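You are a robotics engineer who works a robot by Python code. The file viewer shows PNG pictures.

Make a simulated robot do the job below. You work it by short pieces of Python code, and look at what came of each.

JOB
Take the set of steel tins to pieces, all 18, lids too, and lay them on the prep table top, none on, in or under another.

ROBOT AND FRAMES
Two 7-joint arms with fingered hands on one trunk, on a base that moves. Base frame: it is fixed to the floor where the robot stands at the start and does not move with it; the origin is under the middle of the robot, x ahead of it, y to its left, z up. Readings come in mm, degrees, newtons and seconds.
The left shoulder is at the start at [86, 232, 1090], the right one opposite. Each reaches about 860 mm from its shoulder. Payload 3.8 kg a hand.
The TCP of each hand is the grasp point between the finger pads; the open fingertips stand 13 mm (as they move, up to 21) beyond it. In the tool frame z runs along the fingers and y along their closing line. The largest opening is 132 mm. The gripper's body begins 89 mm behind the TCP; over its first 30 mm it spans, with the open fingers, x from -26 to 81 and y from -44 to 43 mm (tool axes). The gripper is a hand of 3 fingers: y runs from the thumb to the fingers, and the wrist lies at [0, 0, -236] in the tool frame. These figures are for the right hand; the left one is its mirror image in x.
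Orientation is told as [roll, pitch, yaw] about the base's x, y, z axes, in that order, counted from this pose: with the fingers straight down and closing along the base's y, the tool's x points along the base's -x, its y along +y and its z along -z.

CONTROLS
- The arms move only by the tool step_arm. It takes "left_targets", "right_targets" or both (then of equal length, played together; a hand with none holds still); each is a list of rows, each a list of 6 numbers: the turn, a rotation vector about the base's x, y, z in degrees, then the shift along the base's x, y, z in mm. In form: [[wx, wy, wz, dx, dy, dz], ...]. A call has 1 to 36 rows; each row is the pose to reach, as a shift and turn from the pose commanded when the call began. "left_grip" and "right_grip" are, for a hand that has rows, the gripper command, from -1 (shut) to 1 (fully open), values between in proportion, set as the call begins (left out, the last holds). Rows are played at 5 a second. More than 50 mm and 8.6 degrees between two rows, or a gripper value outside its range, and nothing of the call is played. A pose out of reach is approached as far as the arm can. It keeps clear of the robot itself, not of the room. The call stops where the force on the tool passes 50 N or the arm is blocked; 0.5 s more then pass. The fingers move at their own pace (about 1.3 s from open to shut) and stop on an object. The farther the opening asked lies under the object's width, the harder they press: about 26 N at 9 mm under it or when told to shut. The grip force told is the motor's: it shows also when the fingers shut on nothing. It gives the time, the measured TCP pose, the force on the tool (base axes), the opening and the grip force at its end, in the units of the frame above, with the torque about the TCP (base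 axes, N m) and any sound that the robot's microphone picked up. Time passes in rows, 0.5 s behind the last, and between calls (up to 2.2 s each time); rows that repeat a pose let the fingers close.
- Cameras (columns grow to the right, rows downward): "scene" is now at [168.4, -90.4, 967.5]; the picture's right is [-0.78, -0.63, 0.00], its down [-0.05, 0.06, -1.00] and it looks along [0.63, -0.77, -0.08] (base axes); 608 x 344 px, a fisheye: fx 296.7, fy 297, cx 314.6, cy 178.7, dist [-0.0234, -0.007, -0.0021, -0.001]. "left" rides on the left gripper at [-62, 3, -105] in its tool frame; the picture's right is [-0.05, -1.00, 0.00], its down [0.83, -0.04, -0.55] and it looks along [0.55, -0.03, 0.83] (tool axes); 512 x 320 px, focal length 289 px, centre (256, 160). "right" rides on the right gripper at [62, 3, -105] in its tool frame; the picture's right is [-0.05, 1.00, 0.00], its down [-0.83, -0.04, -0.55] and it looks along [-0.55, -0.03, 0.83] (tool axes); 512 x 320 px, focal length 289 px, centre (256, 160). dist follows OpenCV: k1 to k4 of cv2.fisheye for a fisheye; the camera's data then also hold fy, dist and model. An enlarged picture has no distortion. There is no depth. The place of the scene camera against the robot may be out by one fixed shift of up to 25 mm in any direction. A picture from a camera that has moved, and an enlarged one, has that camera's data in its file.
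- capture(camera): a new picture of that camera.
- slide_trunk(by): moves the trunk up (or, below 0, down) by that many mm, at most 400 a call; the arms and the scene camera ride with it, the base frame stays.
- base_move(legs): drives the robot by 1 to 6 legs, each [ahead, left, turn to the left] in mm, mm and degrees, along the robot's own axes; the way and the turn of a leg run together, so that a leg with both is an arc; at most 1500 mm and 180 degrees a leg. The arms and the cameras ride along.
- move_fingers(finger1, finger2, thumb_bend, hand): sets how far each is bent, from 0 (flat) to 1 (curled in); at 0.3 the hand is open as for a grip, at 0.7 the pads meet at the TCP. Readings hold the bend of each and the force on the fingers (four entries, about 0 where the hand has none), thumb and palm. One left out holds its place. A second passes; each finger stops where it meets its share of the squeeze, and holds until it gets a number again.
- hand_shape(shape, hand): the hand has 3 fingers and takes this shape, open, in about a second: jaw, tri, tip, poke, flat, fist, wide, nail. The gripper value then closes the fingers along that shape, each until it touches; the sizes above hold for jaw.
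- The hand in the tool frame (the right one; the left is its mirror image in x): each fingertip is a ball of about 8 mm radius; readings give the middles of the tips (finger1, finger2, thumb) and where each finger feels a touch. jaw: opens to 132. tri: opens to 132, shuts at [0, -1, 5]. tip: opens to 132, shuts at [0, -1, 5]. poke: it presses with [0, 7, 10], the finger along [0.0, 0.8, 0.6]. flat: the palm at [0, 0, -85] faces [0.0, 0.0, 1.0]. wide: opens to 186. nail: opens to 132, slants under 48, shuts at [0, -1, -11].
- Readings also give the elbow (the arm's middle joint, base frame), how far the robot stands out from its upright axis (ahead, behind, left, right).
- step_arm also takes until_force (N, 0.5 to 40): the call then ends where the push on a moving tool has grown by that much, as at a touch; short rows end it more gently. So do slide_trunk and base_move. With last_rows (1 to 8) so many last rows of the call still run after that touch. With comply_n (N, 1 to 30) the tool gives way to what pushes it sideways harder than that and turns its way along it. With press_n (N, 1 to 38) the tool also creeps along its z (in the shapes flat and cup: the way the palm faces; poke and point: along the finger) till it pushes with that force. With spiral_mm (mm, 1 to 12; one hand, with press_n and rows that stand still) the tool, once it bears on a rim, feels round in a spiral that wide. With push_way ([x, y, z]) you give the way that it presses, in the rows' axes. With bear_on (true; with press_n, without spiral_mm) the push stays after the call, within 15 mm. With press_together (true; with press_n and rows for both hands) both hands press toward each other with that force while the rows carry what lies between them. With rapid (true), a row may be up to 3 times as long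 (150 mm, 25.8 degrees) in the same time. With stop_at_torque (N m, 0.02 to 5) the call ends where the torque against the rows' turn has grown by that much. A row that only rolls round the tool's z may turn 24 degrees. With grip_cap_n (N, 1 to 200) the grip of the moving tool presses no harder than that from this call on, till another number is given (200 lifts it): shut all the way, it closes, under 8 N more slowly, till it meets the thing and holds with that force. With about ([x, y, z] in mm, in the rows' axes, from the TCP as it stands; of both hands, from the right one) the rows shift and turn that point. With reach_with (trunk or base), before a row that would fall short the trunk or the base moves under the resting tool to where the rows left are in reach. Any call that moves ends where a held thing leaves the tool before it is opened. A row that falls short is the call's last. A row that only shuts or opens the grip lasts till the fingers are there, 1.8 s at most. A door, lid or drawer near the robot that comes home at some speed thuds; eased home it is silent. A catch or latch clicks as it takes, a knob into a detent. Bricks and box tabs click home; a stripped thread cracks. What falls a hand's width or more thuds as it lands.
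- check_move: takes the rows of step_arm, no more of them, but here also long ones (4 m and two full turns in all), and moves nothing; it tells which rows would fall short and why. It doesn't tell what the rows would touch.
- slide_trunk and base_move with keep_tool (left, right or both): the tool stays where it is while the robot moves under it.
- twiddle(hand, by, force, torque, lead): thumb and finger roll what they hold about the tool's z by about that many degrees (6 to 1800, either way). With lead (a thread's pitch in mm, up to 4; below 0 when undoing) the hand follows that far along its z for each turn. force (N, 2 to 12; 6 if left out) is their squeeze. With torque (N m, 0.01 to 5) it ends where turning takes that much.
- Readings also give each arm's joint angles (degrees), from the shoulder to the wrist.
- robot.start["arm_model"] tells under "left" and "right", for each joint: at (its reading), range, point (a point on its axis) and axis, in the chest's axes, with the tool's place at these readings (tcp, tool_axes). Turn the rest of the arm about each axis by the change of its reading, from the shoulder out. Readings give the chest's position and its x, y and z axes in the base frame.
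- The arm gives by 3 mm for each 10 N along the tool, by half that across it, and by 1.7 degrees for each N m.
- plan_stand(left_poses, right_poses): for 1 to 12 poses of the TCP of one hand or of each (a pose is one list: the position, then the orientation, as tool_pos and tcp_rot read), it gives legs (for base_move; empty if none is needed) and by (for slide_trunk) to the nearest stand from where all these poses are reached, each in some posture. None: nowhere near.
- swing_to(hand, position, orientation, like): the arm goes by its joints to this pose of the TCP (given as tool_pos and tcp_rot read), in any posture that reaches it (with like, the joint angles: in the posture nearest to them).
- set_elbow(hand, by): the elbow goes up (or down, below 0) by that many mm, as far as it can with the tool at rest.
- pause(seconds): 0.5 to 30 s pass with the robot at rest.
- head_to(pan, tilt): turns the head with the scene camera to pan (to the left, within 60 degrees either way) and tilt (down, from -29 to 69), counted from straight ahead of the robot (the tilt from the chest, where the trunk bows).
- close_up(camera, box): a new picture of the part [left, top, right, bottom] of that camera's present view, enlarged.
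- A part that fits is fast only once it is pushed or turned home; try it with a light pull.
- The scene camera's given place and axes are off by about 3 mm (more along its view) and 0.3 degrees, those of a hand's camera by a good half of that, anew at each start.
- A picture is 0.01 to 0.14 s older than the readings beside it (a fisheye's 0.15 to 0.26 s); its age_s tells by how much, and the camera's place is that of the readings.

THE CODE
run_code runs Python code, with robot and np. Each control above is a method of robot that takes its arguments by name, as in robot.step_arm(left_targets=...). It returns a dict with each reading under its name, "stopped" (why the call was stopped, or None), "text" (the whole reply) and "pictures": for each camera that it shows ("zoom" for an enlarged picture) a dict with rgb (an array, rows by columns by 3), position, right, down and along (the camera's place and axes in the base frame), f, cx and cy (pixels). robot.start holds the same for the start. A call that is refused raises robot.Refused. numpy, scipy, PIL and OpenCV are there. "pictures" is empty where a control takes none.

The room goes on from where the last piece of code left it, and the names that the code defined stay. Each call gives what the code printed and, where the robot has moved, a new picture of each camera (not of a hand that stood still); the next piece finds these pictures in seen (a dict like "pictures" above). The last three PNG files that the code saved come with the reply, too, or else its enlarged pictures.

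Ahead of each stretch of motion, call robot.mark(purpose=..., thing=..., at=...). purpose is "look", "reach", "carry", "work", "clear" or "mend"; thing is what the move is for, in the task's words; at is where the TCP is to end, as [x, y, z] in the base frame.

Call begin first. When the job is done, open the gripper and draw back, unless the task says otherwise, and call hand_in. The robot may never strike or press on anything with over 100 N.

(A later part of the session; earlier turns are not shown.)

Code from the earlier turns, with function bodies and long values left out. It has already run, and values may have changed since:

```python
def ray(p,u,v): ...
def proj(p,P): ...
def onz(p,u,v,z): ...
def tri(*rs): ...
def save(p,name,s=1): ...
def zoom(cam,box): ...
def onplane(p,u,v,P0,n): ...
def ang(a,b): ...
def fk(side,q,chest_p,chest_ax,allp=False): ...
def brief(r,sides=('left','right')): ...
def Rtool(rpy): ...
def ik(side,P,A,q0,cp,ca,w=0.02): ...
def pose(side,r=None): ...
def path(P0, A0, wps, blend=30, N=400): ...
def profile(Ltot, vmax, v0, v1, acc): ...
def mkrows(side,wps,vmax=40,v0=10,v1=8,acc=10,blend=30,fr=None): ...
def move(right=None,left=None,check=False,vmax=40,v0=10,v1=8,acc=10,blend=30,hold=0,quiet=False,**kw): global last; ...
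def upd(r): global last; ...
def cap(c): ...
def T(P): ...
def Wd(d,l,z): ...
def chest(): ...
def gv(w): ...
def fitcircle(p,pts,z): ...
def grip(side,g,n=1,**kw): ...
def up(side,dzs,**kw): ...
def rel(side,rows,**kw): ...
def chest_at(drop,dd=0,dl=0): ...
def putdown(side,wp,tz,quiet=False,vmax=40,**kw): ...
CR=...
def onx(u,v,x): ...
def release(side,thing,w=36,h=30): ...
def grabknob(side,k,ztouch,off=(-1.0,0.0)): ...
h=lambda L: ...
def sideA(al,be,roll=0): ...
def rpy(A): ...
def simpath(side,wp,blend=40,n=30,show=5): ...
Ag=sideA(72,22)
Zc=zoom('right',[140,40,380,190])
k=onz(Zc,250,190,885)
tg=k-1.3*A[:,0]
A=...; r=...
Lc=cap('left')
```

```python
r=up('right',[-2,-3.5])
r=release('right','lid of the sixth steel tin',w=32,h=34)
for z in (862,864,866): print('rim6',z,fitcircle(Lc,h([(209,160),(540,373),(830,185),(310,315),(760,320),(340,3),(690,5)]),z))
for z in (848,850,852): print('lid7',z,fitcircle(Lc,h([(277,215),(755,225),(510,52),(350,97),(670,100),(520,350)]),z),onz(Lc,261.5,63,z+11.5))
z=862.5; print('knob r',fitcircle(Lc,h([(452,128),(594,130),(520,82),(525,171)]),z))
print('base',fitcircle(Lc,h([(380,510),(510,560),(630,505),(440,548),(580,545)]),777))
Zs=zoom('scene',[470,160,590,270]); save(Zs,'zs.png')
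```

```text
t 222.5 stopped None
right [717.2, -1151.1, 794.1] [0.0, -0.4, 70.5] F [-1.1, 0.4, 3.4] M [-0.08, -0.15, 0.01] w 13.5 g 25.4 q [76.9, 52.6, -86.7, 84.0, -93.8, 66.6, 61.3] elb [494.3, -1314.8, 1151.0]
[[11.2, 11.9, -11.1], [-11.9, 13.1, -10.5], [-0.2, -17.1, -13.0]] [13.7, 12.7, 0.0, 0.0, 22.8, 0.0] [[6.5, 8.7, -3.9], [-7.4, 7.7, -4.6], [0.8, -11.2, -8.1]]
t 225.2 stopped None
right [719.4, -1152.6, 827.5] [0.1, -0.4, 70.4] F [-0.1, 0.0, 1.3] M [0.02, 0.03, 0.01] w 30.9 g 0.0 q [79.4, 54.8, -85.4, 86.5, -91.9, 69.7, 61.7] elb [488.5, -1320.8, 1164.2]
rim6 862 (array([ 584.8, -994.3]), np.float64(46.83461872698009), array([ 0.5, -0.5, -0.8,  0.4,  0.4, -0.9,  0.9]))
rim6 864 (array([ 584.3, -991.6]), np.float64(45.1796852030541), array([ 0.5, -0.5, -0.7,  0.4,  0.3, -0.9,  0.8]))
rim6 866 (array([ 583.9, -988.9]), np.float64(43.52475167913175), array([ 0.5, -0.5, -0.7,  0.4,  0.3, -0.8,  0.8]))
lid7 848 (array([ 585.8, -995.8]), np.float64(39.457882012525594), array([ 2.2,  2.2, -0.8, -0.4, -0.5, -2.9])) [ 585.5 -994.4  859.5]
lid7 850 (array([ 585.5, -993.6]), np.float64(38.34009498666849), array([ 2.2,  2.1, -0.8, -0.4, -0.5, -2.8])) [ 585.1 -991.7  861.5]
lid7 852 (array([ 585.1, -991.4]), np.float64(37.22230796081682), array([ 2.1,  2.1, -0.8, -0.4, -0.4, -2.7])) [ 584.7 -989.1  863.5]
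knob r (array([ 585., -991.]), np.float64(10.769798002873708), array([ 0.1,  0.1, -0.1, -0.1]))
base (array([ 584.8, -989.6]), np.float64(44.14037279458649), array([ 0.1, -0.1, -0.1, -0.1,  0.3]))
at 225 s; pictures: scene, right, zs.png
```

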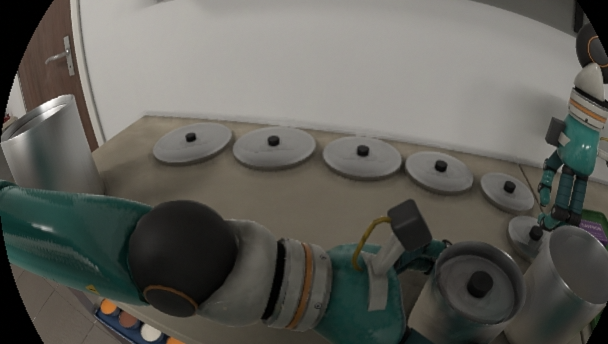

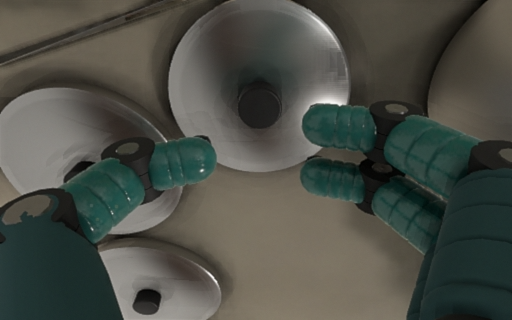

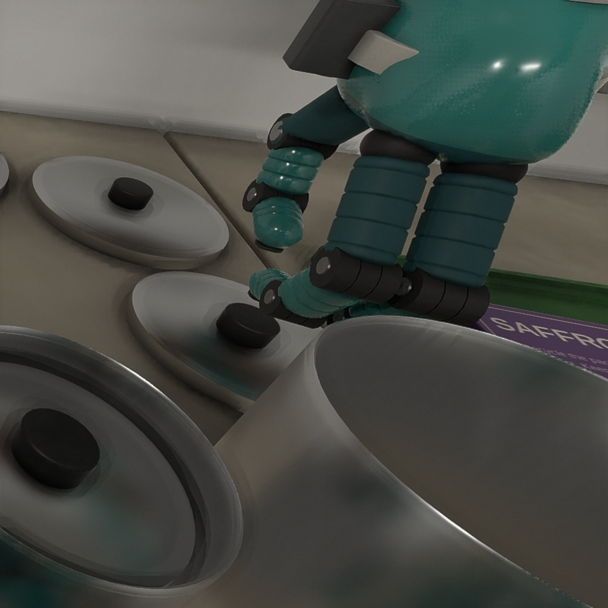

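```python
robot.mark(purpose='clear',thing='sixth steel tin (left hand lets go)',at=[float(x) for x in Wd(55,-570,843)])
r=grip('left',gv(112),n=1)
PL,AL=pose('left'); Aold=Ag
Ag=sideA(66,22)
T7=Wd(88,-640,779); G7=T7+[0,0,34]-Ag[:,2]*4; pre7=G7-Ag[:,2]*78
robot.mark(purpose='reach',thing='seventh steel tin by its knob',at=[585,-993,868])
r=move(right=[(Wd(238,-870,905),None)],left=[(PL-Aold[:,2]*70,Aold)],vmax=30,v0=10,v1=15,quiet=True)
r=upd(robot.hand_shape(shape='jaw',hand='right'))
wr=[(Wd(150,-780,925),None),([585,-993,920],Rtool([0,0,70])),([585,-993,890],None)]
wl=[(pre7,Ag)]
c=move(right=wr,left=wl,check=True)
if 'every row' in c['text']:
    r=move(right=wr,left=wl,right_grip=gv(28),left_grip=gv(100),vmax=30,v1=5)
    print(r['right_fingertips'],r['right_bend'],T(r['left_elbow']))
    R5=cap('right'); Zc=zoom('right',[140,30,380,200]); save(Zc,'zc.png')
```

```text
t 226.6 stopped None
left [584.1, -989.1, 823.4] [0.2, -67.9, -78.8] F [-0.5, -0.5, 0.8] M [-0.01, -0.03, 0.02] w 111.1 g 0.1 q [35.0, 38.9, -64.9, 112.1, -141.0, 18.5, -88.4] elb [462.9, -489.0, 955.8]
[[-11.6, 64.7, 5.7], [12.2, 63.2, 4.9], [0.6, -65.8, 3.6]] [0.0, 0.1, 0.0, 0.0, 0.0, 0.1] None
10 every row is in reach
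left fingertips at the last pose, as now bent (base frame): [[643.0, -808.0, 853.0], [639.0, -799.0, 831.0], [517.0, -840.0, 843.0]]
right fingertips at the last pose, as now bent (base frame): [[510.0, -977.0, 886.0], [519.0, -955.0, 885.0], [654.0, -1017.0, 885.0]]
t 231.4 stopped None
right [582.9, -993.5, 890.1] [0.2, -0.1, 69.9] F [0.0, -0.4, -1.0] M [0.0, -0.01, -0.05] w 28.7 g 0.1 q [88.1, 48.1, -84.9, 119.6, -96.1, 77.0, 103.9] elb [521.2, -1279.1, 1195.1]
left [577.7, -817.1, 844.7] [-0.2, -68.2, -72.9] F [1.1, 0.0, -0.7] M [0.01, 0.02, 0.0] w 96.6 g 0.1 q [28.0, 70.5, -66.2, 125.2, -133.9, -0.8, -89.8] elb [414.9, -355.7, 1064.6]
[[12.0, 20.9, 5.5], [-11.3, 20.9, 4.7], [0.3, -22.7, 4.0]] [0.62, 0.62, 0.61] [-160.  -130.3 1064.6]
at 231 s; pictures: scene, right, left, zc.png
```

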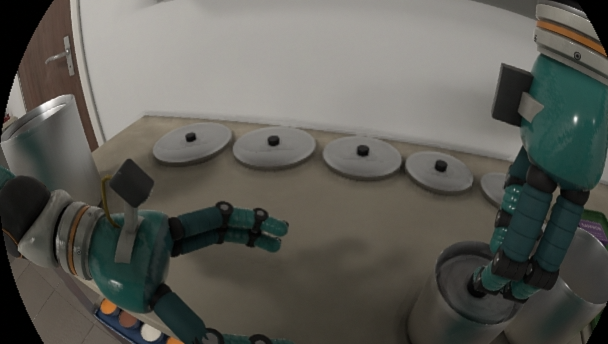

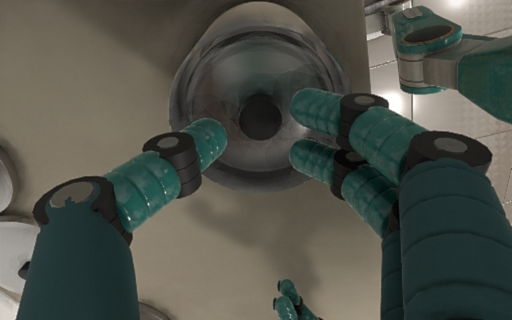

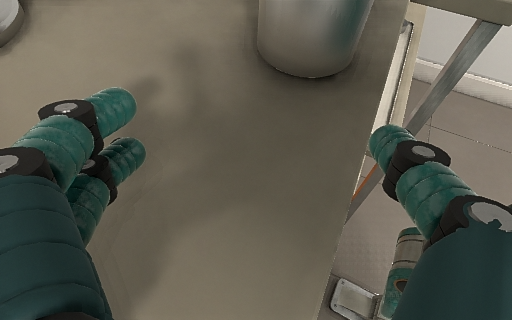

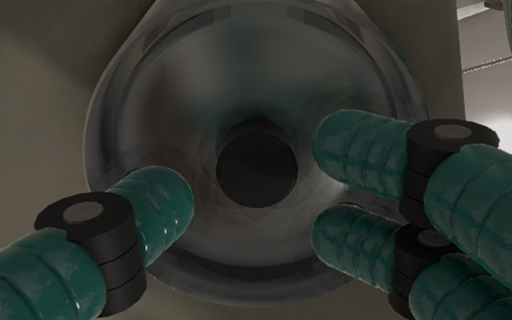

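```python
for z in (863,866): print('rim6',z,fitcircle(Zc,[(85,150),(260,307),(120,60),(400,70),(180,293),(340,290)],z), 'knob',fitcircle(Zc,[(216,170),(298,170),(257,132),(257,208)],z))
k=onz(Zc,257,170,864.5)
r=grabknob('right',k,867,off=(-3.5,-1.8))
Zc=zoom('right',[140,30,380,200]); save(Zc,'zc.png')
```

```text
rim6 863 (array([ 584.5, -987.6]), np.float64(45.30184141751663), array([ 0.1, -0.7,  0.1, -0.2, -0. ,  0.7])) knob (array([ 583.4, -989.8]), np.float64(11.051699974502053), array([-0.1, -0.1,  0.1,  0.1]))
rim6 866 (array([ 584. , -989.1]), np.float64(44.266765071346896), array([ 0.1, -0.7,  0.1, -0.2, -0. ,  0.7])) knob (array([ 582.9, -991.2]), np.float64(10.799185885232975), array([-0.1, -0.1,  0.1,  0.1]))
tg [ 585.8 -988.3  864.5]
t 233.5 stopped stopped in row 8 (right hand): the force on the tool changed by as much as was asked; the commanded pose now lies on the row's line, as far along as the tool got
right [586.4, -984.7, 869.4] [0.1, -0.1, 69.9] F [0.0, -0.5, -0.2] M [0.02, -0.01, -0.01] w 28.7 g 0.0 q [86.4, 45.7, -86.1, 117.3, -98.7, 76.1, 104.0] elb [526.2, -1267.7, 1180.4]
[[12.5, 21.7, 5.7], [-11.8, 22.0, 5.3], [0.3, -22.7, 4.0]] None
at 234 s; pictures: scene, right, zc.png
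```

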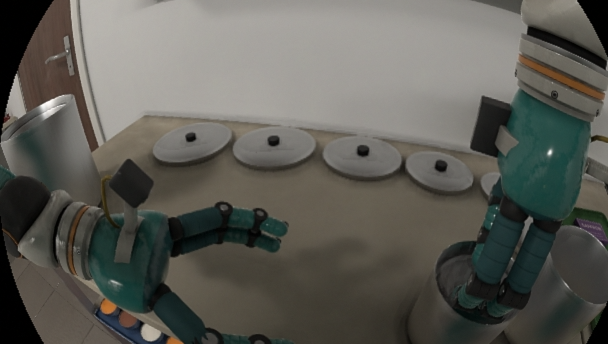

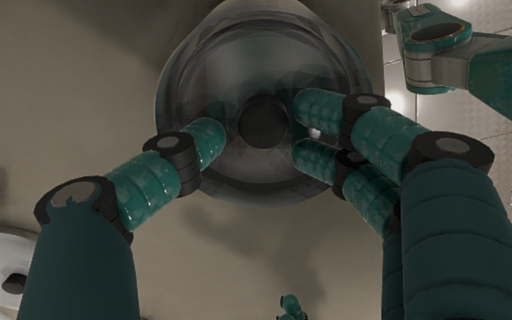

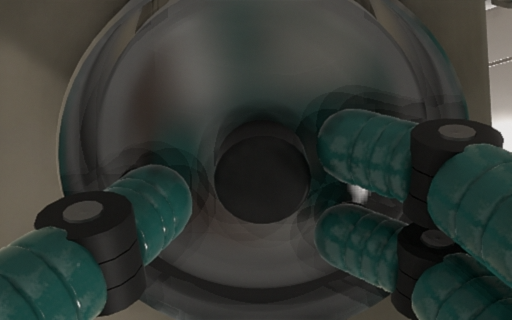

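```python
print(onz(CR,263,125,3.2),onz(CR,262,132,3.2), fitcircle(Zc,[(215,178),(310,180),(262,136),(262,222)],866.2))
P,A=pose('right'); dv=A[:,0]*2.6+A[:,1]*0.5; dv[2]=0
r=rel('right',[dv]*7,right_grip=-1,press_n=3)
robot.mark(purpose='carry',thing='seventh steel tin with the smaller ones inside',at=[float(x) for x in T7+[0,0,88]])
if r['right_grasp_force']>15:
    r=up('right',[1.5,3,5,8,11,11])
Zc=zoom('right',[170,70,362,190]); save(Zc,'zc.png')
```

```text
[6.9 2.9 3.2] [3.6 2.4 3.2] (array([ 582.2, -990. ]), np.float64(10.51389157730747), array([-0., -0.,  0.,  0.]))
t 235.4 stopped None
right [585.9, -987.2, 868.3] [0.2, -0.1, 69.9] F [0.7, -0.5, 2.1] M [0.0, 0.0, 0.03] w 14.0 g 26.3 q [86.2, 46.1, -86.1, 117.6, -98.8, 76.0, 103.9] elb [527.6, -1271.0, 1180.8]
[[12.0, 16.1, 5.1], [-12.4, 11.6, 3.8], [0.2, -13.1, 3.9]] [12.5, 8.4, 0.0, 0.1, 20.0, 0.0] [[8.2, 11.2, 4.7], [-7.0, 7.2, 4.0], [0.9, -8.9, 3.7]]
t 236.9 stopped None
right [584.6, -988.9, 878.5] [0.1, -0.2, 69.9] F [0.5, -0.4, -1.6] M [0.0, -0.01, -0.03] w 13.4 g 26.2 q [87.0, 46.8, -85.2, 118.3, -97.6, 76.7, 103.8] elb [524.3, -1269.3, 1187.2]
[[11.8, 15.2, 4.7], [-12.4, 11.6, 3.8], [0.2, -13.1, 3.9]] [13.5, 9.8, 0.0, 0.0, 20.1, 0.0] [[9.0, 11.4, 5.1], [-6.8, 8.1, 3.8], [1.0, -8.6, 4.2]]
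at 237 s; pictures: scene, right, zc.png
```

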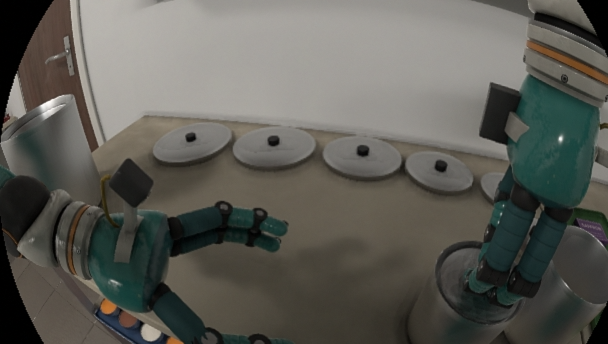

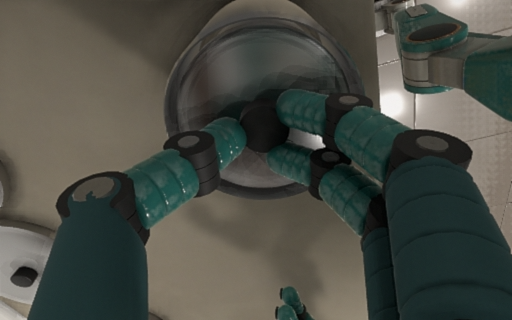

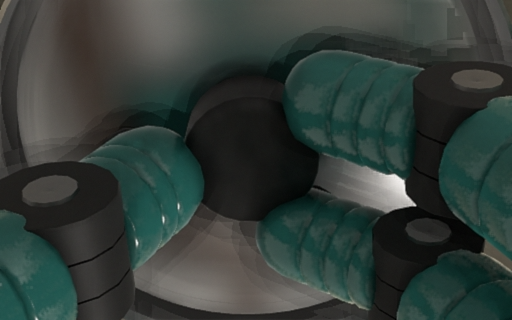

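```python
P,A=pose('right')
wp=[([P[0],P[1],972],None),([T7[0],T7[1],972],None),([T7[0],T7[1],876],None)]
c=move(right=wp,check=True,blend=12)
if 'every row' in c['text']:
    r=move(right=wp,vmax=20,v0=6,v1=4,acc=5,blend=12)
    P,A=pose('right')
    r=move(right=[(P+[0,0,-18],None)],vmax=3,v0=3,v1=3,until_force=3); print(T(r['right_tool_pos']),r['right_finger forces'])
P,A=pose('right'); C7=P+A[:,1]*1.5+A[:,0]*2; C7[2]=0
Lc=cap('left'); save(Lc,'l.png',2)
```

```text
11 every row is in reach
right fingertips at the last pose, as now bent (base frame): [[584.0, -896.0, 871.0], [596.0, -875.0, 872.0], [615.0, -895.0, 873.0]]
t 241.0 stopped None
right [601.6, -890.5, 876.3] [0.1, -0.1, 69.9] F [-0.1, 0.6, -1.9] M [-0.02, 0.05, 0.0] w 13.7 g 26.0 q [91.8, 29.5, -85.6, 104.8, -95.3, 77.3, 108.1] elb [560.3, -1178.5, 1179.9]
t 242.6 stopped stopped in row 5 (right hand): the force on the tool changed by as much as was asked; the commanded pose now lies on the row's line, as far along as the tool got
right [601.0, -890.8, 865.9] [0.1, -0.1, 69.9] F [0.5, -1.0, -1.5] M [0.02, 0.02, 0.0] w 13.8 g 25.9 q [90.9, 29.0, -86.3, 104.2, -96.4, 76.7, 108.0] elb [561.1, -1176.5, 1172.6]
[  87.3 -640.   865.9] [17.1, 9.8, 0.0, 0.1, 23.0, 0.1]
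at 243 s; pictures: scene, right, l.png
```

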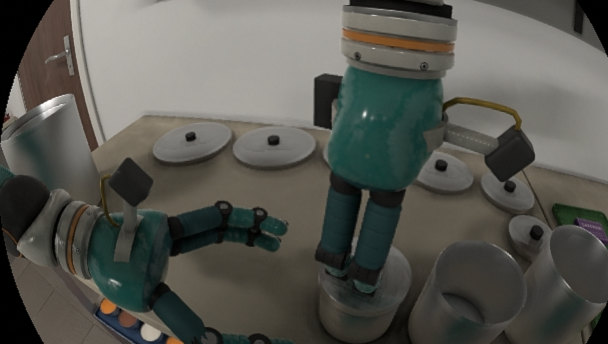

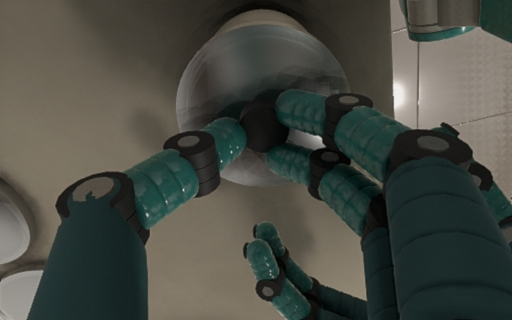

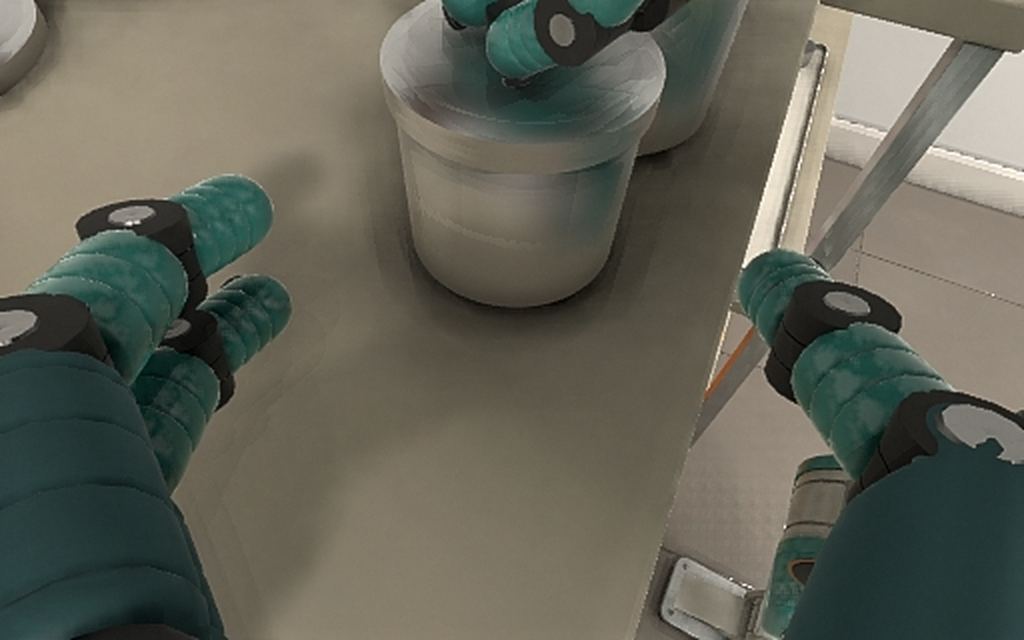

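```python
print('lid',fitcircle(Lc,h([(380,60),(530,143),(666,70),(430,118),(625,124)]),849),C7)
robot.mark(purpose='reach',thing='lid of the seventh steel tin',at=[float(C7[0]),float(C7[1]),849])
r=rel('right',[[0,0,0],[0,0,0],[0,0,4],[0,0,11]],right_grip=gv(36))
r=upd(robot.hand_shape(shape='nail',hand='right'))
G=C7+[0,0,812]-Ag[:,2]*4
P,A=pose('right')
wr=[([C7[0]-1.3*A[0,0],C7[1]-1.3*A[1,0],872],None)]
c=move(left=[(G,Ag)],right=wr,check=True)
if 'every row' in c['text']:
    r=move(left=[(G,Ag)],right=wr,vmax=20,v1=5,acc=6,right_grip=gv(34),hold=1)
    r=grip('left',-1,n=2,grip_cap_n=18); brief(r,('right',))
R5=cap('right'); Zc=zoom('right',[170,70,362,190]); save(Zc,'zc.png')
```

```text
lid (array([ 600.5, -893.9]), np.float64(39.645689816909524), array([ 0.1,  0. , -0. , -0.1,  0.1])) [ 598.9 -892.2    0. ]
t 244.6 stopped None
right [601.9, -889.4, 877.7] [0.1, -0.1, 69.9] F [-0.6, -0.2, -0.6] M [0.0, 0.0, 0.0] w 37.8 g 0.0 q [91.8, 29.5, -85.4, 104.9, -95.3, 77.5, 108.1] elb [562.5, -1180.9, 1180.5]
[[12.0, 26.2, 4.7], [-12.1, 26.9, 5.0], [0.0, -26.6, 4.1]] [0.1, 0.1, 0.0, 0.1, 0.0, 0.0] None
5 every row is in reach
left fingertips at the last pose, as now bent (base frame): [[656.0, -880.0, 822.0], [653.0, -872.0, 800.0], [543.0, -910.0, 811.0]]
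right fingertips at the last pose, as now bent (base frame): [[528.0, -878.0, 866.0], [535.0, -855.0, 866.0], [668.0, -916.0, 867.0]]
t 247.6 stopped None
right [599.6, -890.4, 870.8] [0.1, -0.1, 69.9] F [0.2, 0.3, 0.3] M [0.03, 0.01, -0.02] w 33.9 g 10.2 q [91.2, 29.5, -85.8, 105.1, -96.0, 77.1, 108.4] elb [563.1, -1181.8, 1175.3]
left [597.8, -889.1, 813.1] [-0.2, -67.8, -72.5] F [-0.4, 0.8, 0.0] M [-0.01, 0.0, -0.01] w 96.6 g 0.0 q [27.1, 53.3, -61.2, 117.2, -137.0, 10.2, -91.5] elb [425.5, -414.7, 984.0]
t 249.6 stopped None
left [597.9, -889.1, 813.0] [-0.2, -67.8, -72.4] F [0.8, 0.1, -0.2] M [0.04, -0.01, 0.01] w 66.2 g 17.9 q [27.1, 53.3, -61.2, 117.2, -137.0, 10.2, -91.5] elb [425.5, -414.7, 984.0]
[[-11.9, 38.9, 5.7], [11.6, 40.1, 5.2], [0.6, -44.0, 4.0]] [8.8, 8.4, 0.0, 0.0, 16.7, 0.0] [[-11.0, 34.1, 3.9], [10.8, 34.8, 6.5], [-0.1, -39.3, 2.3]]
t 249.6 stopped None
right [599.7, -890.4, 870.9] [0.1, -0.1, 69.9] F [0.4, -0.4, -0.2] M [0.01, -0.02, 0.0] w 33.7 g 0.1 q [91.2, 29.5, -85.8, 105.1, -96.0, 77.1, 108.4] elb [563.1, -1181.8, 1175.3]
at 250 s; pictures: scene, right, left, zc.png
```

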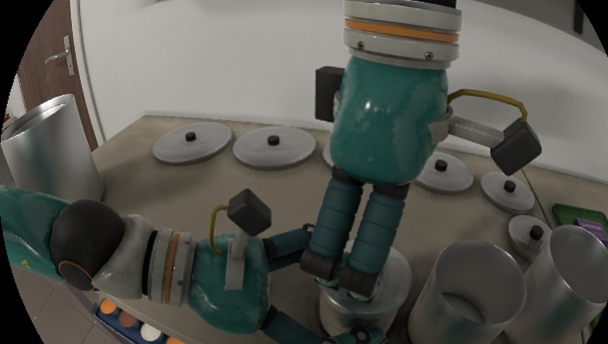

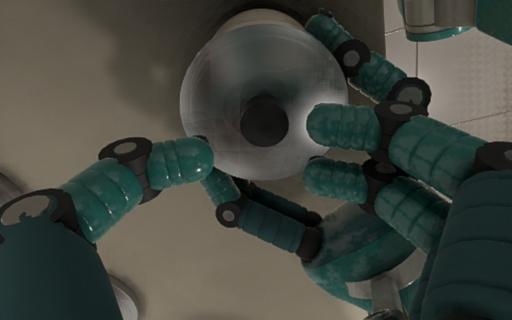

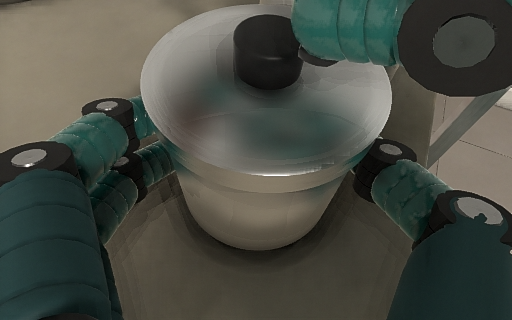

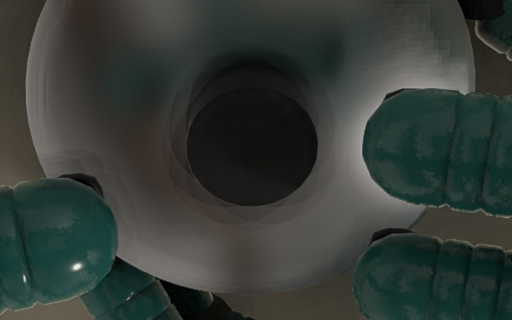

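```python
k=onz(Zc,253,146,862.5)
r=grabknob('right',k,848.5,off=(-2,-0.3))
if abs(r['right_tool_pos'][2]-849)<3.5:
    r=grip('right',-1,n=6,press_n=3)
    P,A=pose('right')
    robot.mark(purpose='work',thing='lid of the seventh steel tin',at=[float(x) for x in P+[0,0,15]])
    for i in range(3):
        r=up('right',[2,4,6,8,10,10] if i==0 else [1.5,3,3]); print('   left F',r['left_contact_force'],r['left_tool_pos'])
        if 'heard' in r['text'] or r['stopped']: break
```

```text
tg [ 596.2 -892.2  862.5]
t 251.8 stopped stopped in row 8 (right hand): the force on the tool changed by as much as was asked; the commanded pose now lies on the row's line, as far along as the tool got
right [597.0, -892.1, 848.0] [0.2, -0.1, 69.9] F [0.2, 0.4, 1.5] M [-0.02, 0.04, 0.01] w 34.0 g 0.1 q [89.1, 28.7, -87.5, 104.7, -98.6, 75.7, 108.8] elb [559.8, -1183.3, 1160.5]
[[11.8, 24.5, -10.3], [-11.8, 24.7, -12.0], [0.4, -26.3, -11.7]] [[13.3, 20.8, -2.7], None, None]
t 253.8 stopped None
right [596.4, -893.3, 847.0] [0.5, 0.3, 70.0] F [0.4, 0.0, 3.6] M [0.06, 0.1, -0.01] w 12.6 g 26.6 q [89.1, 28.5, -87.6, 104.4, -98.4, 75.9, 108.7] elb [557.4, -1181.5, 1162.0]
[[12.6, 11.0, -11.2], [-12.1, 13.9, -10.7], [0.5, -17.2, -12.2]] [10.6, 14.3, 0.0, 0.1, 23.2, 0.0] [[6.5, 6.5, -5.2], [-8.2, 10.0, -5.5], [-0.5, -10.7, -10.8]]
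SOUND ['heard: pop']
t 255.1 stopped None
right [595.8, -892.5, 857.5] [-0.1, 0.3, 69.9] F [0.3, -0.7, -0.7] M [0.01, 0.02, 0.01] w 10.7 g 26.0 q [90.0, 28.9, -86.9, 105.0, -97.7, 76.7, 108.9] elb [563.6, -1179.6, 1167.0]
[[12.3, 11.9, -10.6], [-11.7, 13.3, -10.2], [0.1, -16.1, -13.1]] [10.5, 13.1, 0.0, 0.0, 25.1, 0.0] [[7.1, 7.3, -5.3], [-6.9, 8.8, -4.9], [-1.5, -11.1, -8.8]]
   left F [0.6, 0.1, 0.5] [597.8, -888.9, 813.0]
at 255 s; pictures: scene, right
```

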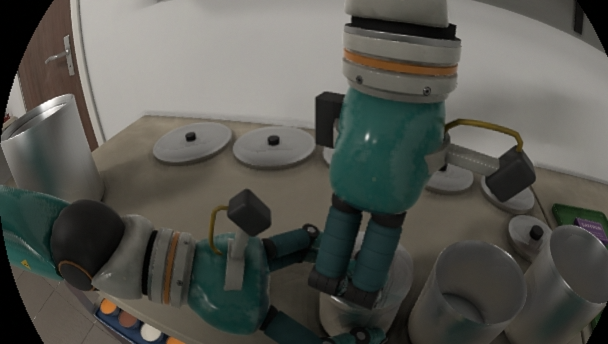

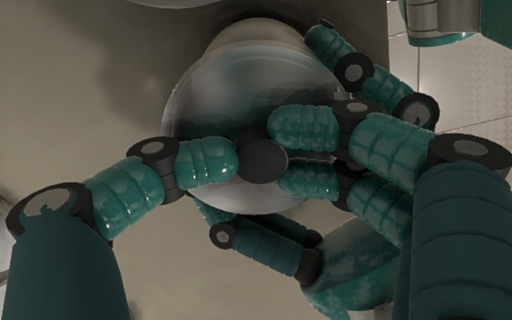

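```python
P,A=pose('right')
robot.mark(purpose='carry',thing='lid of the seventh steel tin',at=[float(x) for x in Wd(255,-785,787)])
wp=[(P+[0,0,18],None),(Wd(190,-665,872),None),(Wd(255,-785,830),None),(Wd(255,-785,798),None)]
r=move(right=wp,vmax=30,v0=8,acc=7,v1=5,blend=25)
P,A=pose('right')
r=move(right=[([P[0],P[1],777],None)],vmax=4,v0=4,v1=4,until_force=2.5); print(T(r['right_tool_pos']))
Lc=cap('left'); save(Lc,'l.png',2)
```

```text
t 258.4 stopped None
right [750.6, -1054.5, 799.8] [0.0, 0.3, 69.9] F [0.9, 0.4, -0.3] M [-0.02, 0.0, 0.02] w 10.7 g 26.0 q [81.2, 37.5, -85.8, 73.4, -93.8, 70.9, 66.9] elb [538.7, -1238.6, 1137.0]
t 259.8 stopped stopped in row 5 (right hand): the force on the tool changed by as much as was asked; the commanded pose now lies on the row's line, as far along as the tool got
right [749.8, -1052.8, 788.5] [0.2, 0.3, 69.9] F [-0.9, 0.8, -0.2] M [0.05, -0.03, 0.01] w 11.6 g 25.9 q [80.3, 36.7, -86.1, 72.2, -94.2, 70.1, 66.4] elb [538.4, -1235.0, 1127.5]
[ 253.9 -783.5  788.5]
at 260 s; pictures: scene, right, l.png
```

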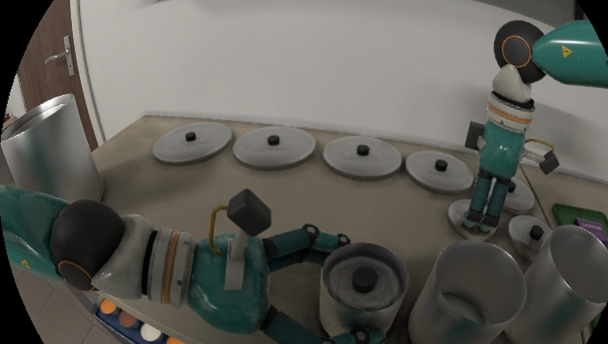

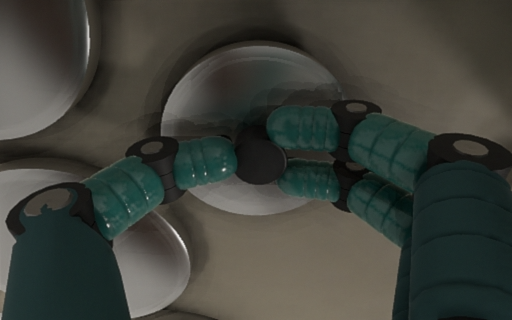

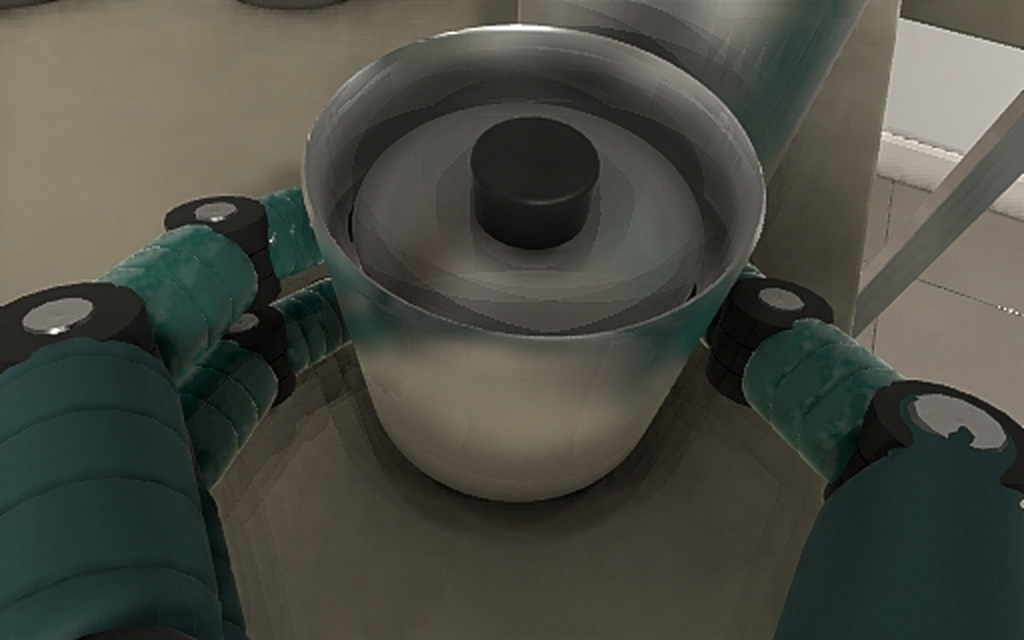

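```python
for z in (845,847,849): print('rim7',z,fitcircle(Lc,h([(303,180),(540,338),(766,200),(520,25),(380,290),(690,298),(360,70),(700,78)]),z))
for z in (830,832,834): print('lid8',z,fitcircle(Lc,h([(353,225),(703,235),(530,102),(410,130),(650,135)]),z),fitcircle(Lc,h([(471,160),(599,162),(535,117),(535,203)]),z+11.5))
r=release('right','lid of the seventh steel tin',w=32,h=34)
r=upd(robot.hand_shape(shape='jaw',hand='right'))
robot.mark(purpose='reach',thing='eighth steel tin by its knob',at=[597,-892,850])
wr=[(Wd(215,-720,880),None),(Wd(150,-660,895),None),([598,-891,895],None),([598,-891,872],None)]
r=move(right=wr,right_grip=gv(26),vmax=28,v0=6,acc=6,v1=5,hold=1)
print(r['right_fingertips'])
R5=cap('right'); Zc=zoom('right',[170,60,362,180]); save(Zc,'zc.png')
```

```text
rim7 845 (array([ 597.6, -898.7]), np.float64(38.64766889287265), array([ 0.2,  0.2,  0.1, -0.4,  0.3, -0.8, -0.2,  0.6]))
rim7 847 (array([ 597.1, -896.3]), np.float64(37.45667755564537), array([ 0.2,  0.2,  0.1, -0.4,  0.3, -0.8, -0.2,  0.6]))
rim7 849 (array([ 596.5, -893.9]), np.float64(36.26568621841583), array([ 0.2,  0.2,  0.1, -0.4,  0.3, -0.8, -0.2,  0.6]))
lid8 830 (array([ 597.5, -899.6]), np.float64(33.58826316776179), array([ 0.4, -0.7, -0.8, -0.2,  1.2])) (array([ 598.1, -900. ]), np.float64(11.37945734359455), array([ 0.,  0., -0., -0.]))
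lid8 832 (array([ 597.1, -897.6]), np.float64(32.74750564167202), array([ 0.4, -0.7, -0.7, -0.2,  1.2])) (array([ 597.6, -897.6]), np.float64(11.046724672701322), array([ 0.,  0., -0., -0.]))
lid8 834 (array([ 596.6, -895.6]), np.float64(31.906748115568828), array([ 0.4, -0.7, -0.7, -0.2,  1.1])) (array([ 597. , -895.3]), np.float64(10.713992001887238), array([ 0.,  0., -0., -0.]))
t 262.5 stopped None
right [749.9, -1053.2, 822.5] [0.1, 0.3, 69.9] F [0.0, 0.2, 0.2] M [0.0, -0.05, 0.01] w 30.7 g 0.0 q [82.9, 39.2, -84.9, 75.8, -92.8, 72.9, 67.7] elb [538.9, -1243.6, 1148.8]
t 266.7 stopped None
right [600.2, -892.5, 872.7] [0.1, 0.3, 69.9] F [0.0, -0.4, -0.4] M [0.03, 0.03, -0.03] w 25.4 g 0.0 q [90.0, 29.4, -84.6, 105.3, -96.9, 78.9, 108.4] elb [561.9, -1182.0, 1172.1]
[[11.9, 20.5, 4.9], [-12.5, 19.4, 5.8], [0.3, -21.4, 4.8]]
at 267 s; pictures: scene, right, zc.png
```

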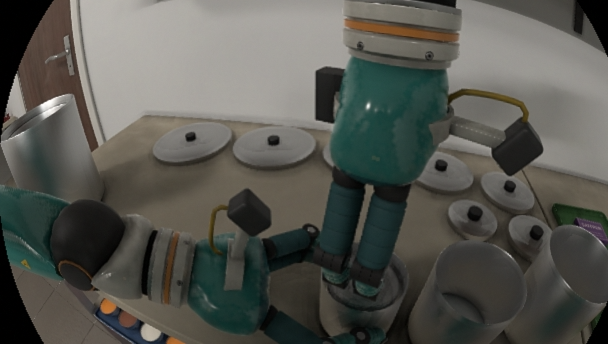

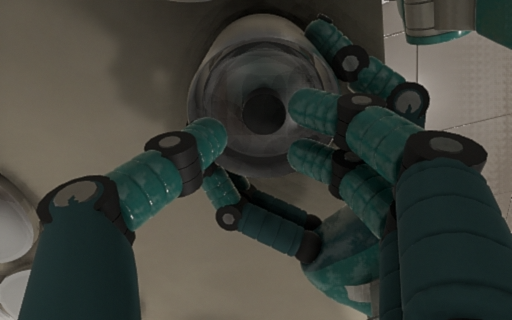

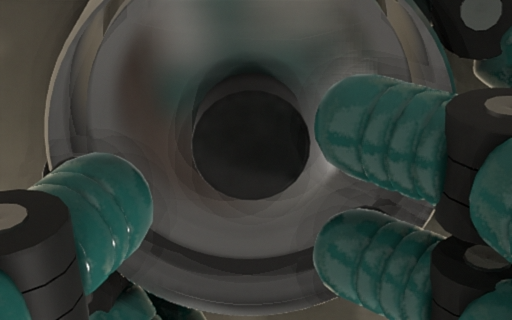

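```python
print('rim7',fitcircle(Zc,[(47,130),(260,311),(452,90),(90,20),(420,10),(160,285)],849.5),'knob',fitcircle(Zc,[(193,145),(309,146),(251,91),(251,199)],846))
k=onz(Zc,251,145,846)
r=grabknob('right',k,849,off=(-3.3,-2.8))
Zc=zoom('right',[170,70,362,190]); save(Zc,'zc.png'); Zb=zoom('left',[130,0,400,170]); save(Zb,'zb.png')
```

```text
rim7 (array([ 595.5, -893.8]), np.float64(36.241354189254366), array([ 0.8,  0.6, -0.2, -0.5,  0.2, -0.9])) knob (array([ 596.3, -892.7]), np.float64(10.84794490747253), array([-0.1, -0.1,  0.1,  0.1]))
tg [ 599.9 -891.   846. ]
t 268.7 stopped stopped in row 8 (right hand): the force on the tool changed by as much as was asked; the commanded pose now lies on the row's line, as far along as the tool got
right [597.8, -890.3, 851.2] [0.1, 0.3, 69.9] F [0.4, 0.0, 0.3] M [0.03, -0.01, 0.02] w 25.1 g 0.1 q [88.4, 28.1, -85.9, 104.0, -98.9, 77.6, 108.4] elb [562.3, -1175.8, 1157.3]
[[11.9, 21.2, 4.5], [-12.5, 19.4, 5.8], [0.3, -21.4, 4.8]] [None, [-14.3, 33.4, 3.4], None]
at 269 s; pictures: scene, right, zc.png, zb.png
```

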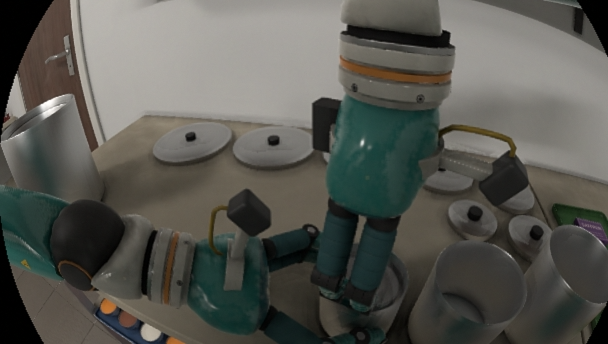

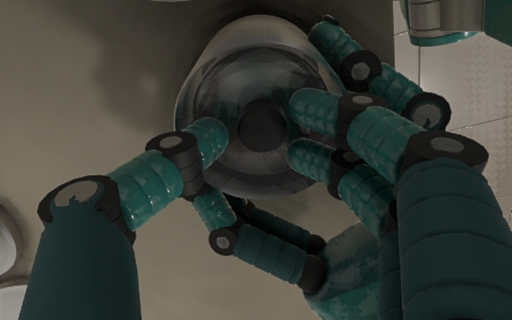

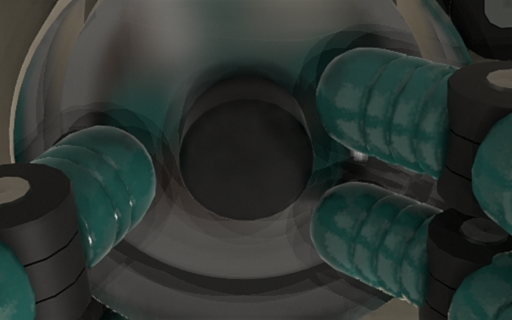

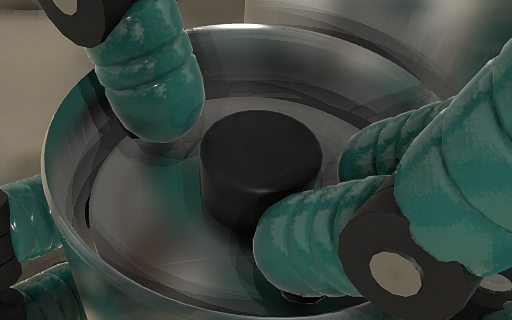

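```python
r=rel('right',[[0,0,0]],right_grip=gv(19.5))
r=rel('right',[[0,0,-1.5],[0,0,-3],[0,0,-4.5],[0,0,-6],[0,0,-7.5]],until_force=2.5)
Zb=zoom('left',[130,0,400,170]); save(Zb,'zb.png')
```

```text
t 269.8 stopped None
right [597.8, -890.8, 852.4] [0.1, 0.3, 69.9] F [0.0, -0.4, 2.3] M [0.03, -0.04, -0.02] w 18.0 g 3.1 q [88.4, 28.1, -85.9, 104.1, -98.9, 77.7, 108.5] elb [562.3, -1175.8, 1157.3]
[[12.1, 15.5, 4.2], [-12.0, 14.2, 4.4], [0.6, -14.9, 3.2]] [1.2, 0.7, 0.0, 0.0, 2.1, 0.1] [[8.4, 10.3, 6.8], [-7.1, 9.4, 6.7], [0.7, -9.5, 7.9]]
t 271.0 stopped stopped in row 4 (right hand): the force on the tool changed by as much as was asked; the commanded pose now lies on the row's line, as far along as the tool got
right [596.3, -890.2, 851.3] [0.1, 0.3, 69.9] F [0.2, -0.1, 1.0] M [0.06, 0.03, -0.01] w 16.9 g 0.3 q [88.3, 28.1, -86.0, 104.0, -99.1, 77.6, 108.5] elb [559.7, -1177.9, 1158.3]
[[12.0, 16.9, 4.7], [-12.3, 16.0, 5.0], [-0.4, -16.9, 4.3]] [1.6, 0.1, 0.0, 0.0, 0.4, 0.1] [[7.4, 12.9, 9.7], None, [0.1, -9.1, 5.9]]
at 271 s; pictures: scene, right, zb.png
```

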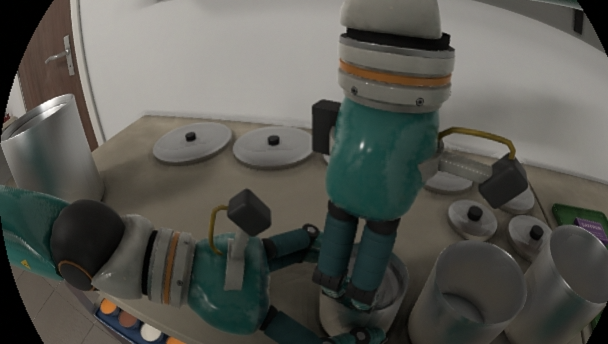

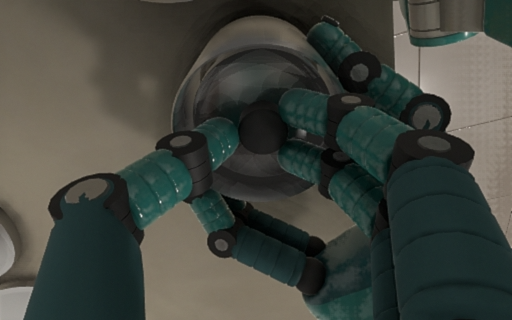

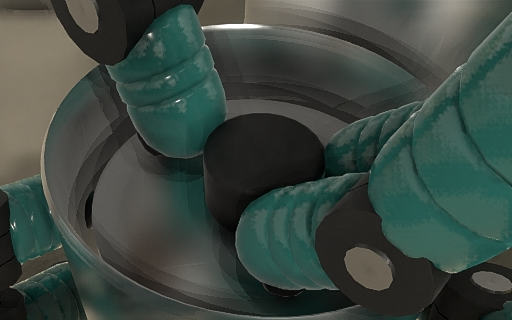

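```python
P,A=pose('right'); dv=A[:,0]*0.8-A[:,1]*1.5; dv[2]=0
r=rel('right',[dv+[0,0,0.5],dv+[0,0,-1],dv+[0,0,-2.5],dv+[0,0,-4],dv+[0,0,-5.5],dv+[0,0,-7],dv+[0,0,-8]],until_force=6)
Zb=zoom('left',[130,0,400,170]); save(Zb,'zb.png')
```

```text
t 272.4 stopped stopped in row 4 (right hand): the force on the tool changed by as much as was asked; the commanded pose now lies on the row's line, as far along as the tool got
right [599.0, -891.4, 850.8] [0.1, 0.3, 69.9] F [-0.8, 0.1, 0.2] M [0.01, 0.01, 0.01] w 16.9 g 0.4 q [88.2, 28.3, -86.0, 104.0, -99.1, 77.6, 108.2] elb [559.7, -1179.3, 1157.4]
[[12.4, 17.1, 6.5], [-12.3, 16.0, 5.0], [-0.4, -16.9, 4.3]] [1.4, 0.2, 0.1, 0.0, 0.5, 0.0] [[8.3, 14.4, 10.6], None, [-0.1, -9.3, 4.7]]
at 272 s; pictures: scene, zb.png
```

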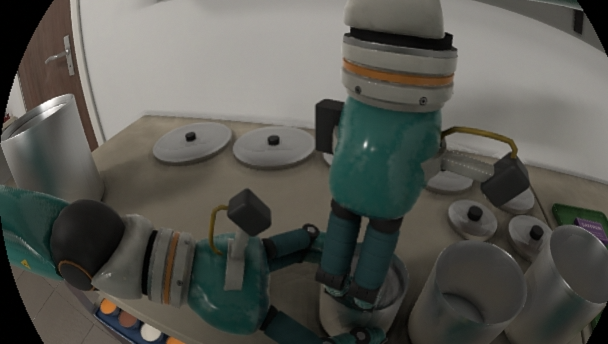

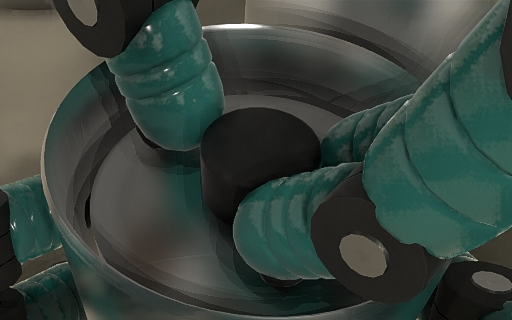

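```python
r=rel('right',[[0,0,0.5],[0,0,0.5],[0,0,0.5]],right_grip=gv(22.6))
r=rel('right',[[0,0,-1.5],[0,0,-3],[0,0,-4.5],[0,0,-6],[0,0,-7.5]],until_force=3)
Zb=zoom('left',[130,0,400,170]); save(Zb,'zb.png'); Zc=zoom('right',[170,70,362,190]); save(Zc,'zc.png')
```

```text
t 273.9 stopped None
right [599.1, -892.8, 850.1] [0.1, 0.3, 69.9] F [-1.2, 0.1, -0.2] M [0.01, 0.0, 0.02] w 22.5 g 0.0 q [88.2, 28.4, -86.0, 103.9, -99.1, 77.6, 108.1] elb [559.6, -1179.3, 1157.2]
[[11.7, 18.9, 5.1], [-12.5, 20.1, 4.5], [0.0, -19.4, 4.3]] [0.1, 0.2, 0.0, 0.0, 1.0, 0.0] [None, None, [-0.9, -31.3, 2.5]]
t 274.9 stopped stopped in row 2 (right hand): the force on the tool changed by as much as was asked; the commanded pose now lies on the row's line, as far along as the tool got
right [598.6, -892.5, 849.9] [0.1, 0.3, 69.9] F [-0.5, 0.1, 0.2] M [0.0, 0.0, 0.02] w 23.2 g 0.1 q [88.2, 28.3, -86.0, 104.0, -99.1, 77.6, 108.2] elb [559.6, -1179.3, 1157.2]
[[11.7, 18.9, 5.1], [-12.4, 18.6, 5.3], [0.6, -21.2, 3.7]] [0.2, 0.0, 0.1, 0.0, 0.7, 0.0] [None, None, [-0.9, -30.9, 2.2]]
at 275 s; pictures: scene, right, zb.png, zc.png
```

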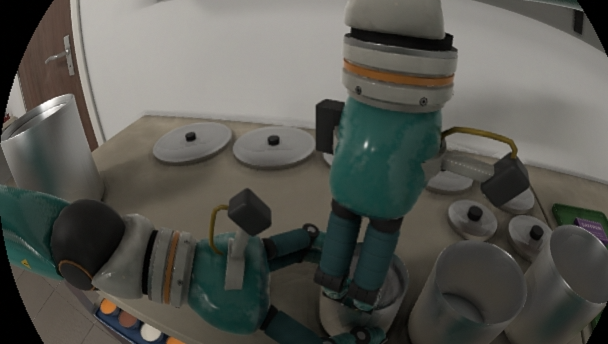

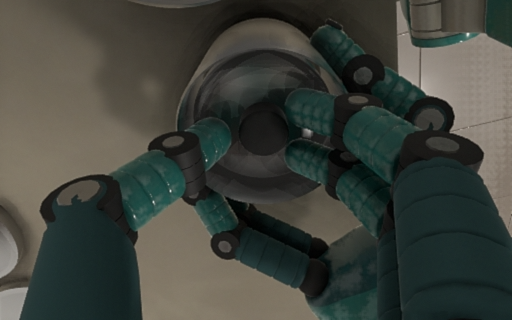

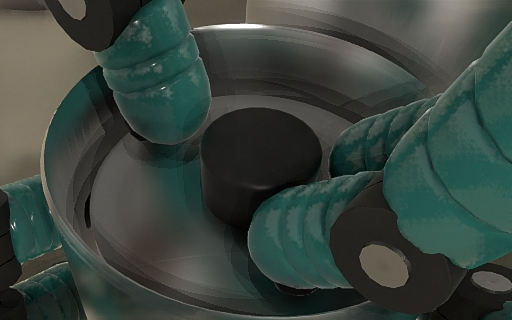

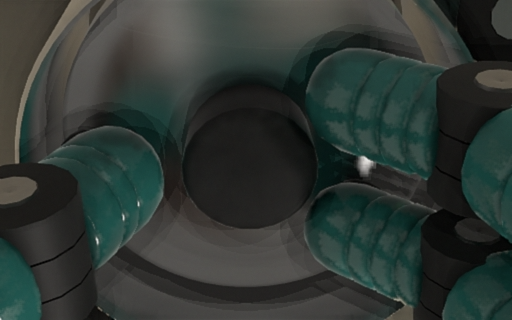

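```python
P,A=pose('right'); dv=A[:,1]*2.5; dv[2]=0
r=rel('right',[dv,dv+[0,0,-1.5],dv+[0,0,-3],dv+[0,0,-4.5],dv+[0,0,-6],dv+[0,0,-7.5]],until_force=4)
Zb=zoom('left',[130,0,400,170]); save(Zb,'zb.png')
```

```text
t 276.1 stopped stopped in row 3 (right hand): the force on the tool changed by as much as was asked; the commanded pose now lies on the row's line, as far along as the tool got
right [599.3, -892.5, 851.1] [0.1, 0.3, 69.9] F [0.8, -1.1, -0.3] M [0.02, 0.01, -0.01] w 23.8 g 0.1 q [88.2, 28.3, -85.9, 104.1, -99.1, 77.7, 108.4] elb [560.3, -1178.5, 1156.6]
[[11.7, 18.9, 5.1], [-12.4, 18.6, 5.3], [0.6, -21.2, 3.7]] [0.3, 0.2, 0.0, 0.1, 0.1, 0.0] None
at 276 s; pictures: scene, zb.png
```

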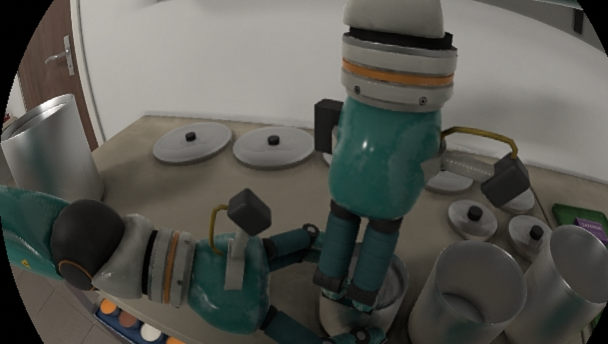

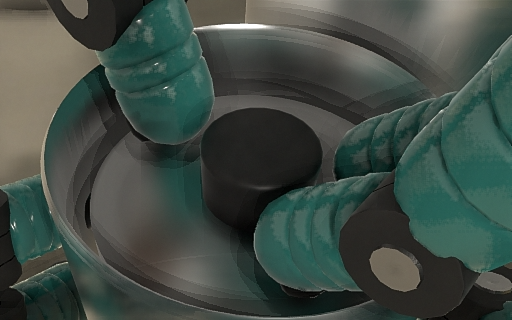

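```python
r=rel('right',[[0,0,0]]*7,press_n=10)
r=grip('right',-1,n=7,press_n=10)
Zb=zoom('left',[130,0,400,170]); save(Zb,'zb.png')
```

```text
t 278.0 stopped None
right [598.2, -891.1, 851.2] [-0.1, 0.2, 70.0] F [1.1, -0.5, 5.8] M [0.0, 0.02, -0.04] w 22.5 g 0.0 q [88.1, 28.2, -85.9, 104.1, -99.3, 77.6, 108.4] elb [562.0, -1178.2, 1155.2]
[[11.6, 17.5, 4.7], [-12.4, 18.8, 5.0], [-0.3, -20.0, 3.9]] [2.9, 2.4, 0.0, 0.1, 2.5, 0.0] [[11.2, 20.3, 12.0], [-13.0, 23.8, 9.0], [-0.6, -23.5, 14.1]]
t 279.5 stopped None
right [596.9, -890.0, 849.2] [-0.1, 0.2, 70.0] F [2.0, -0.9, 11.3] M [-0.07, 0.03, -0.06] w 14.7 g 26.3 q [88.0, 28.0, -86.0, 103.9, -99.4, 77.6, 108.4] elb [560.6, -1178.2, 1156.8]
[[11.7, 15.1, 5.4], [-12.1, 10.6, 4.1], [0.1, -14.3, 3.1]] [19.6, 10.1, 0.0, 0.0, 31.1, 0.0] [[9.1, 11.0, 8.3], [-6.4, 7.5, 3.8], [0.2, -10.0, 6.0]]
at 280 s; pictures: scene, right, zb.png
```

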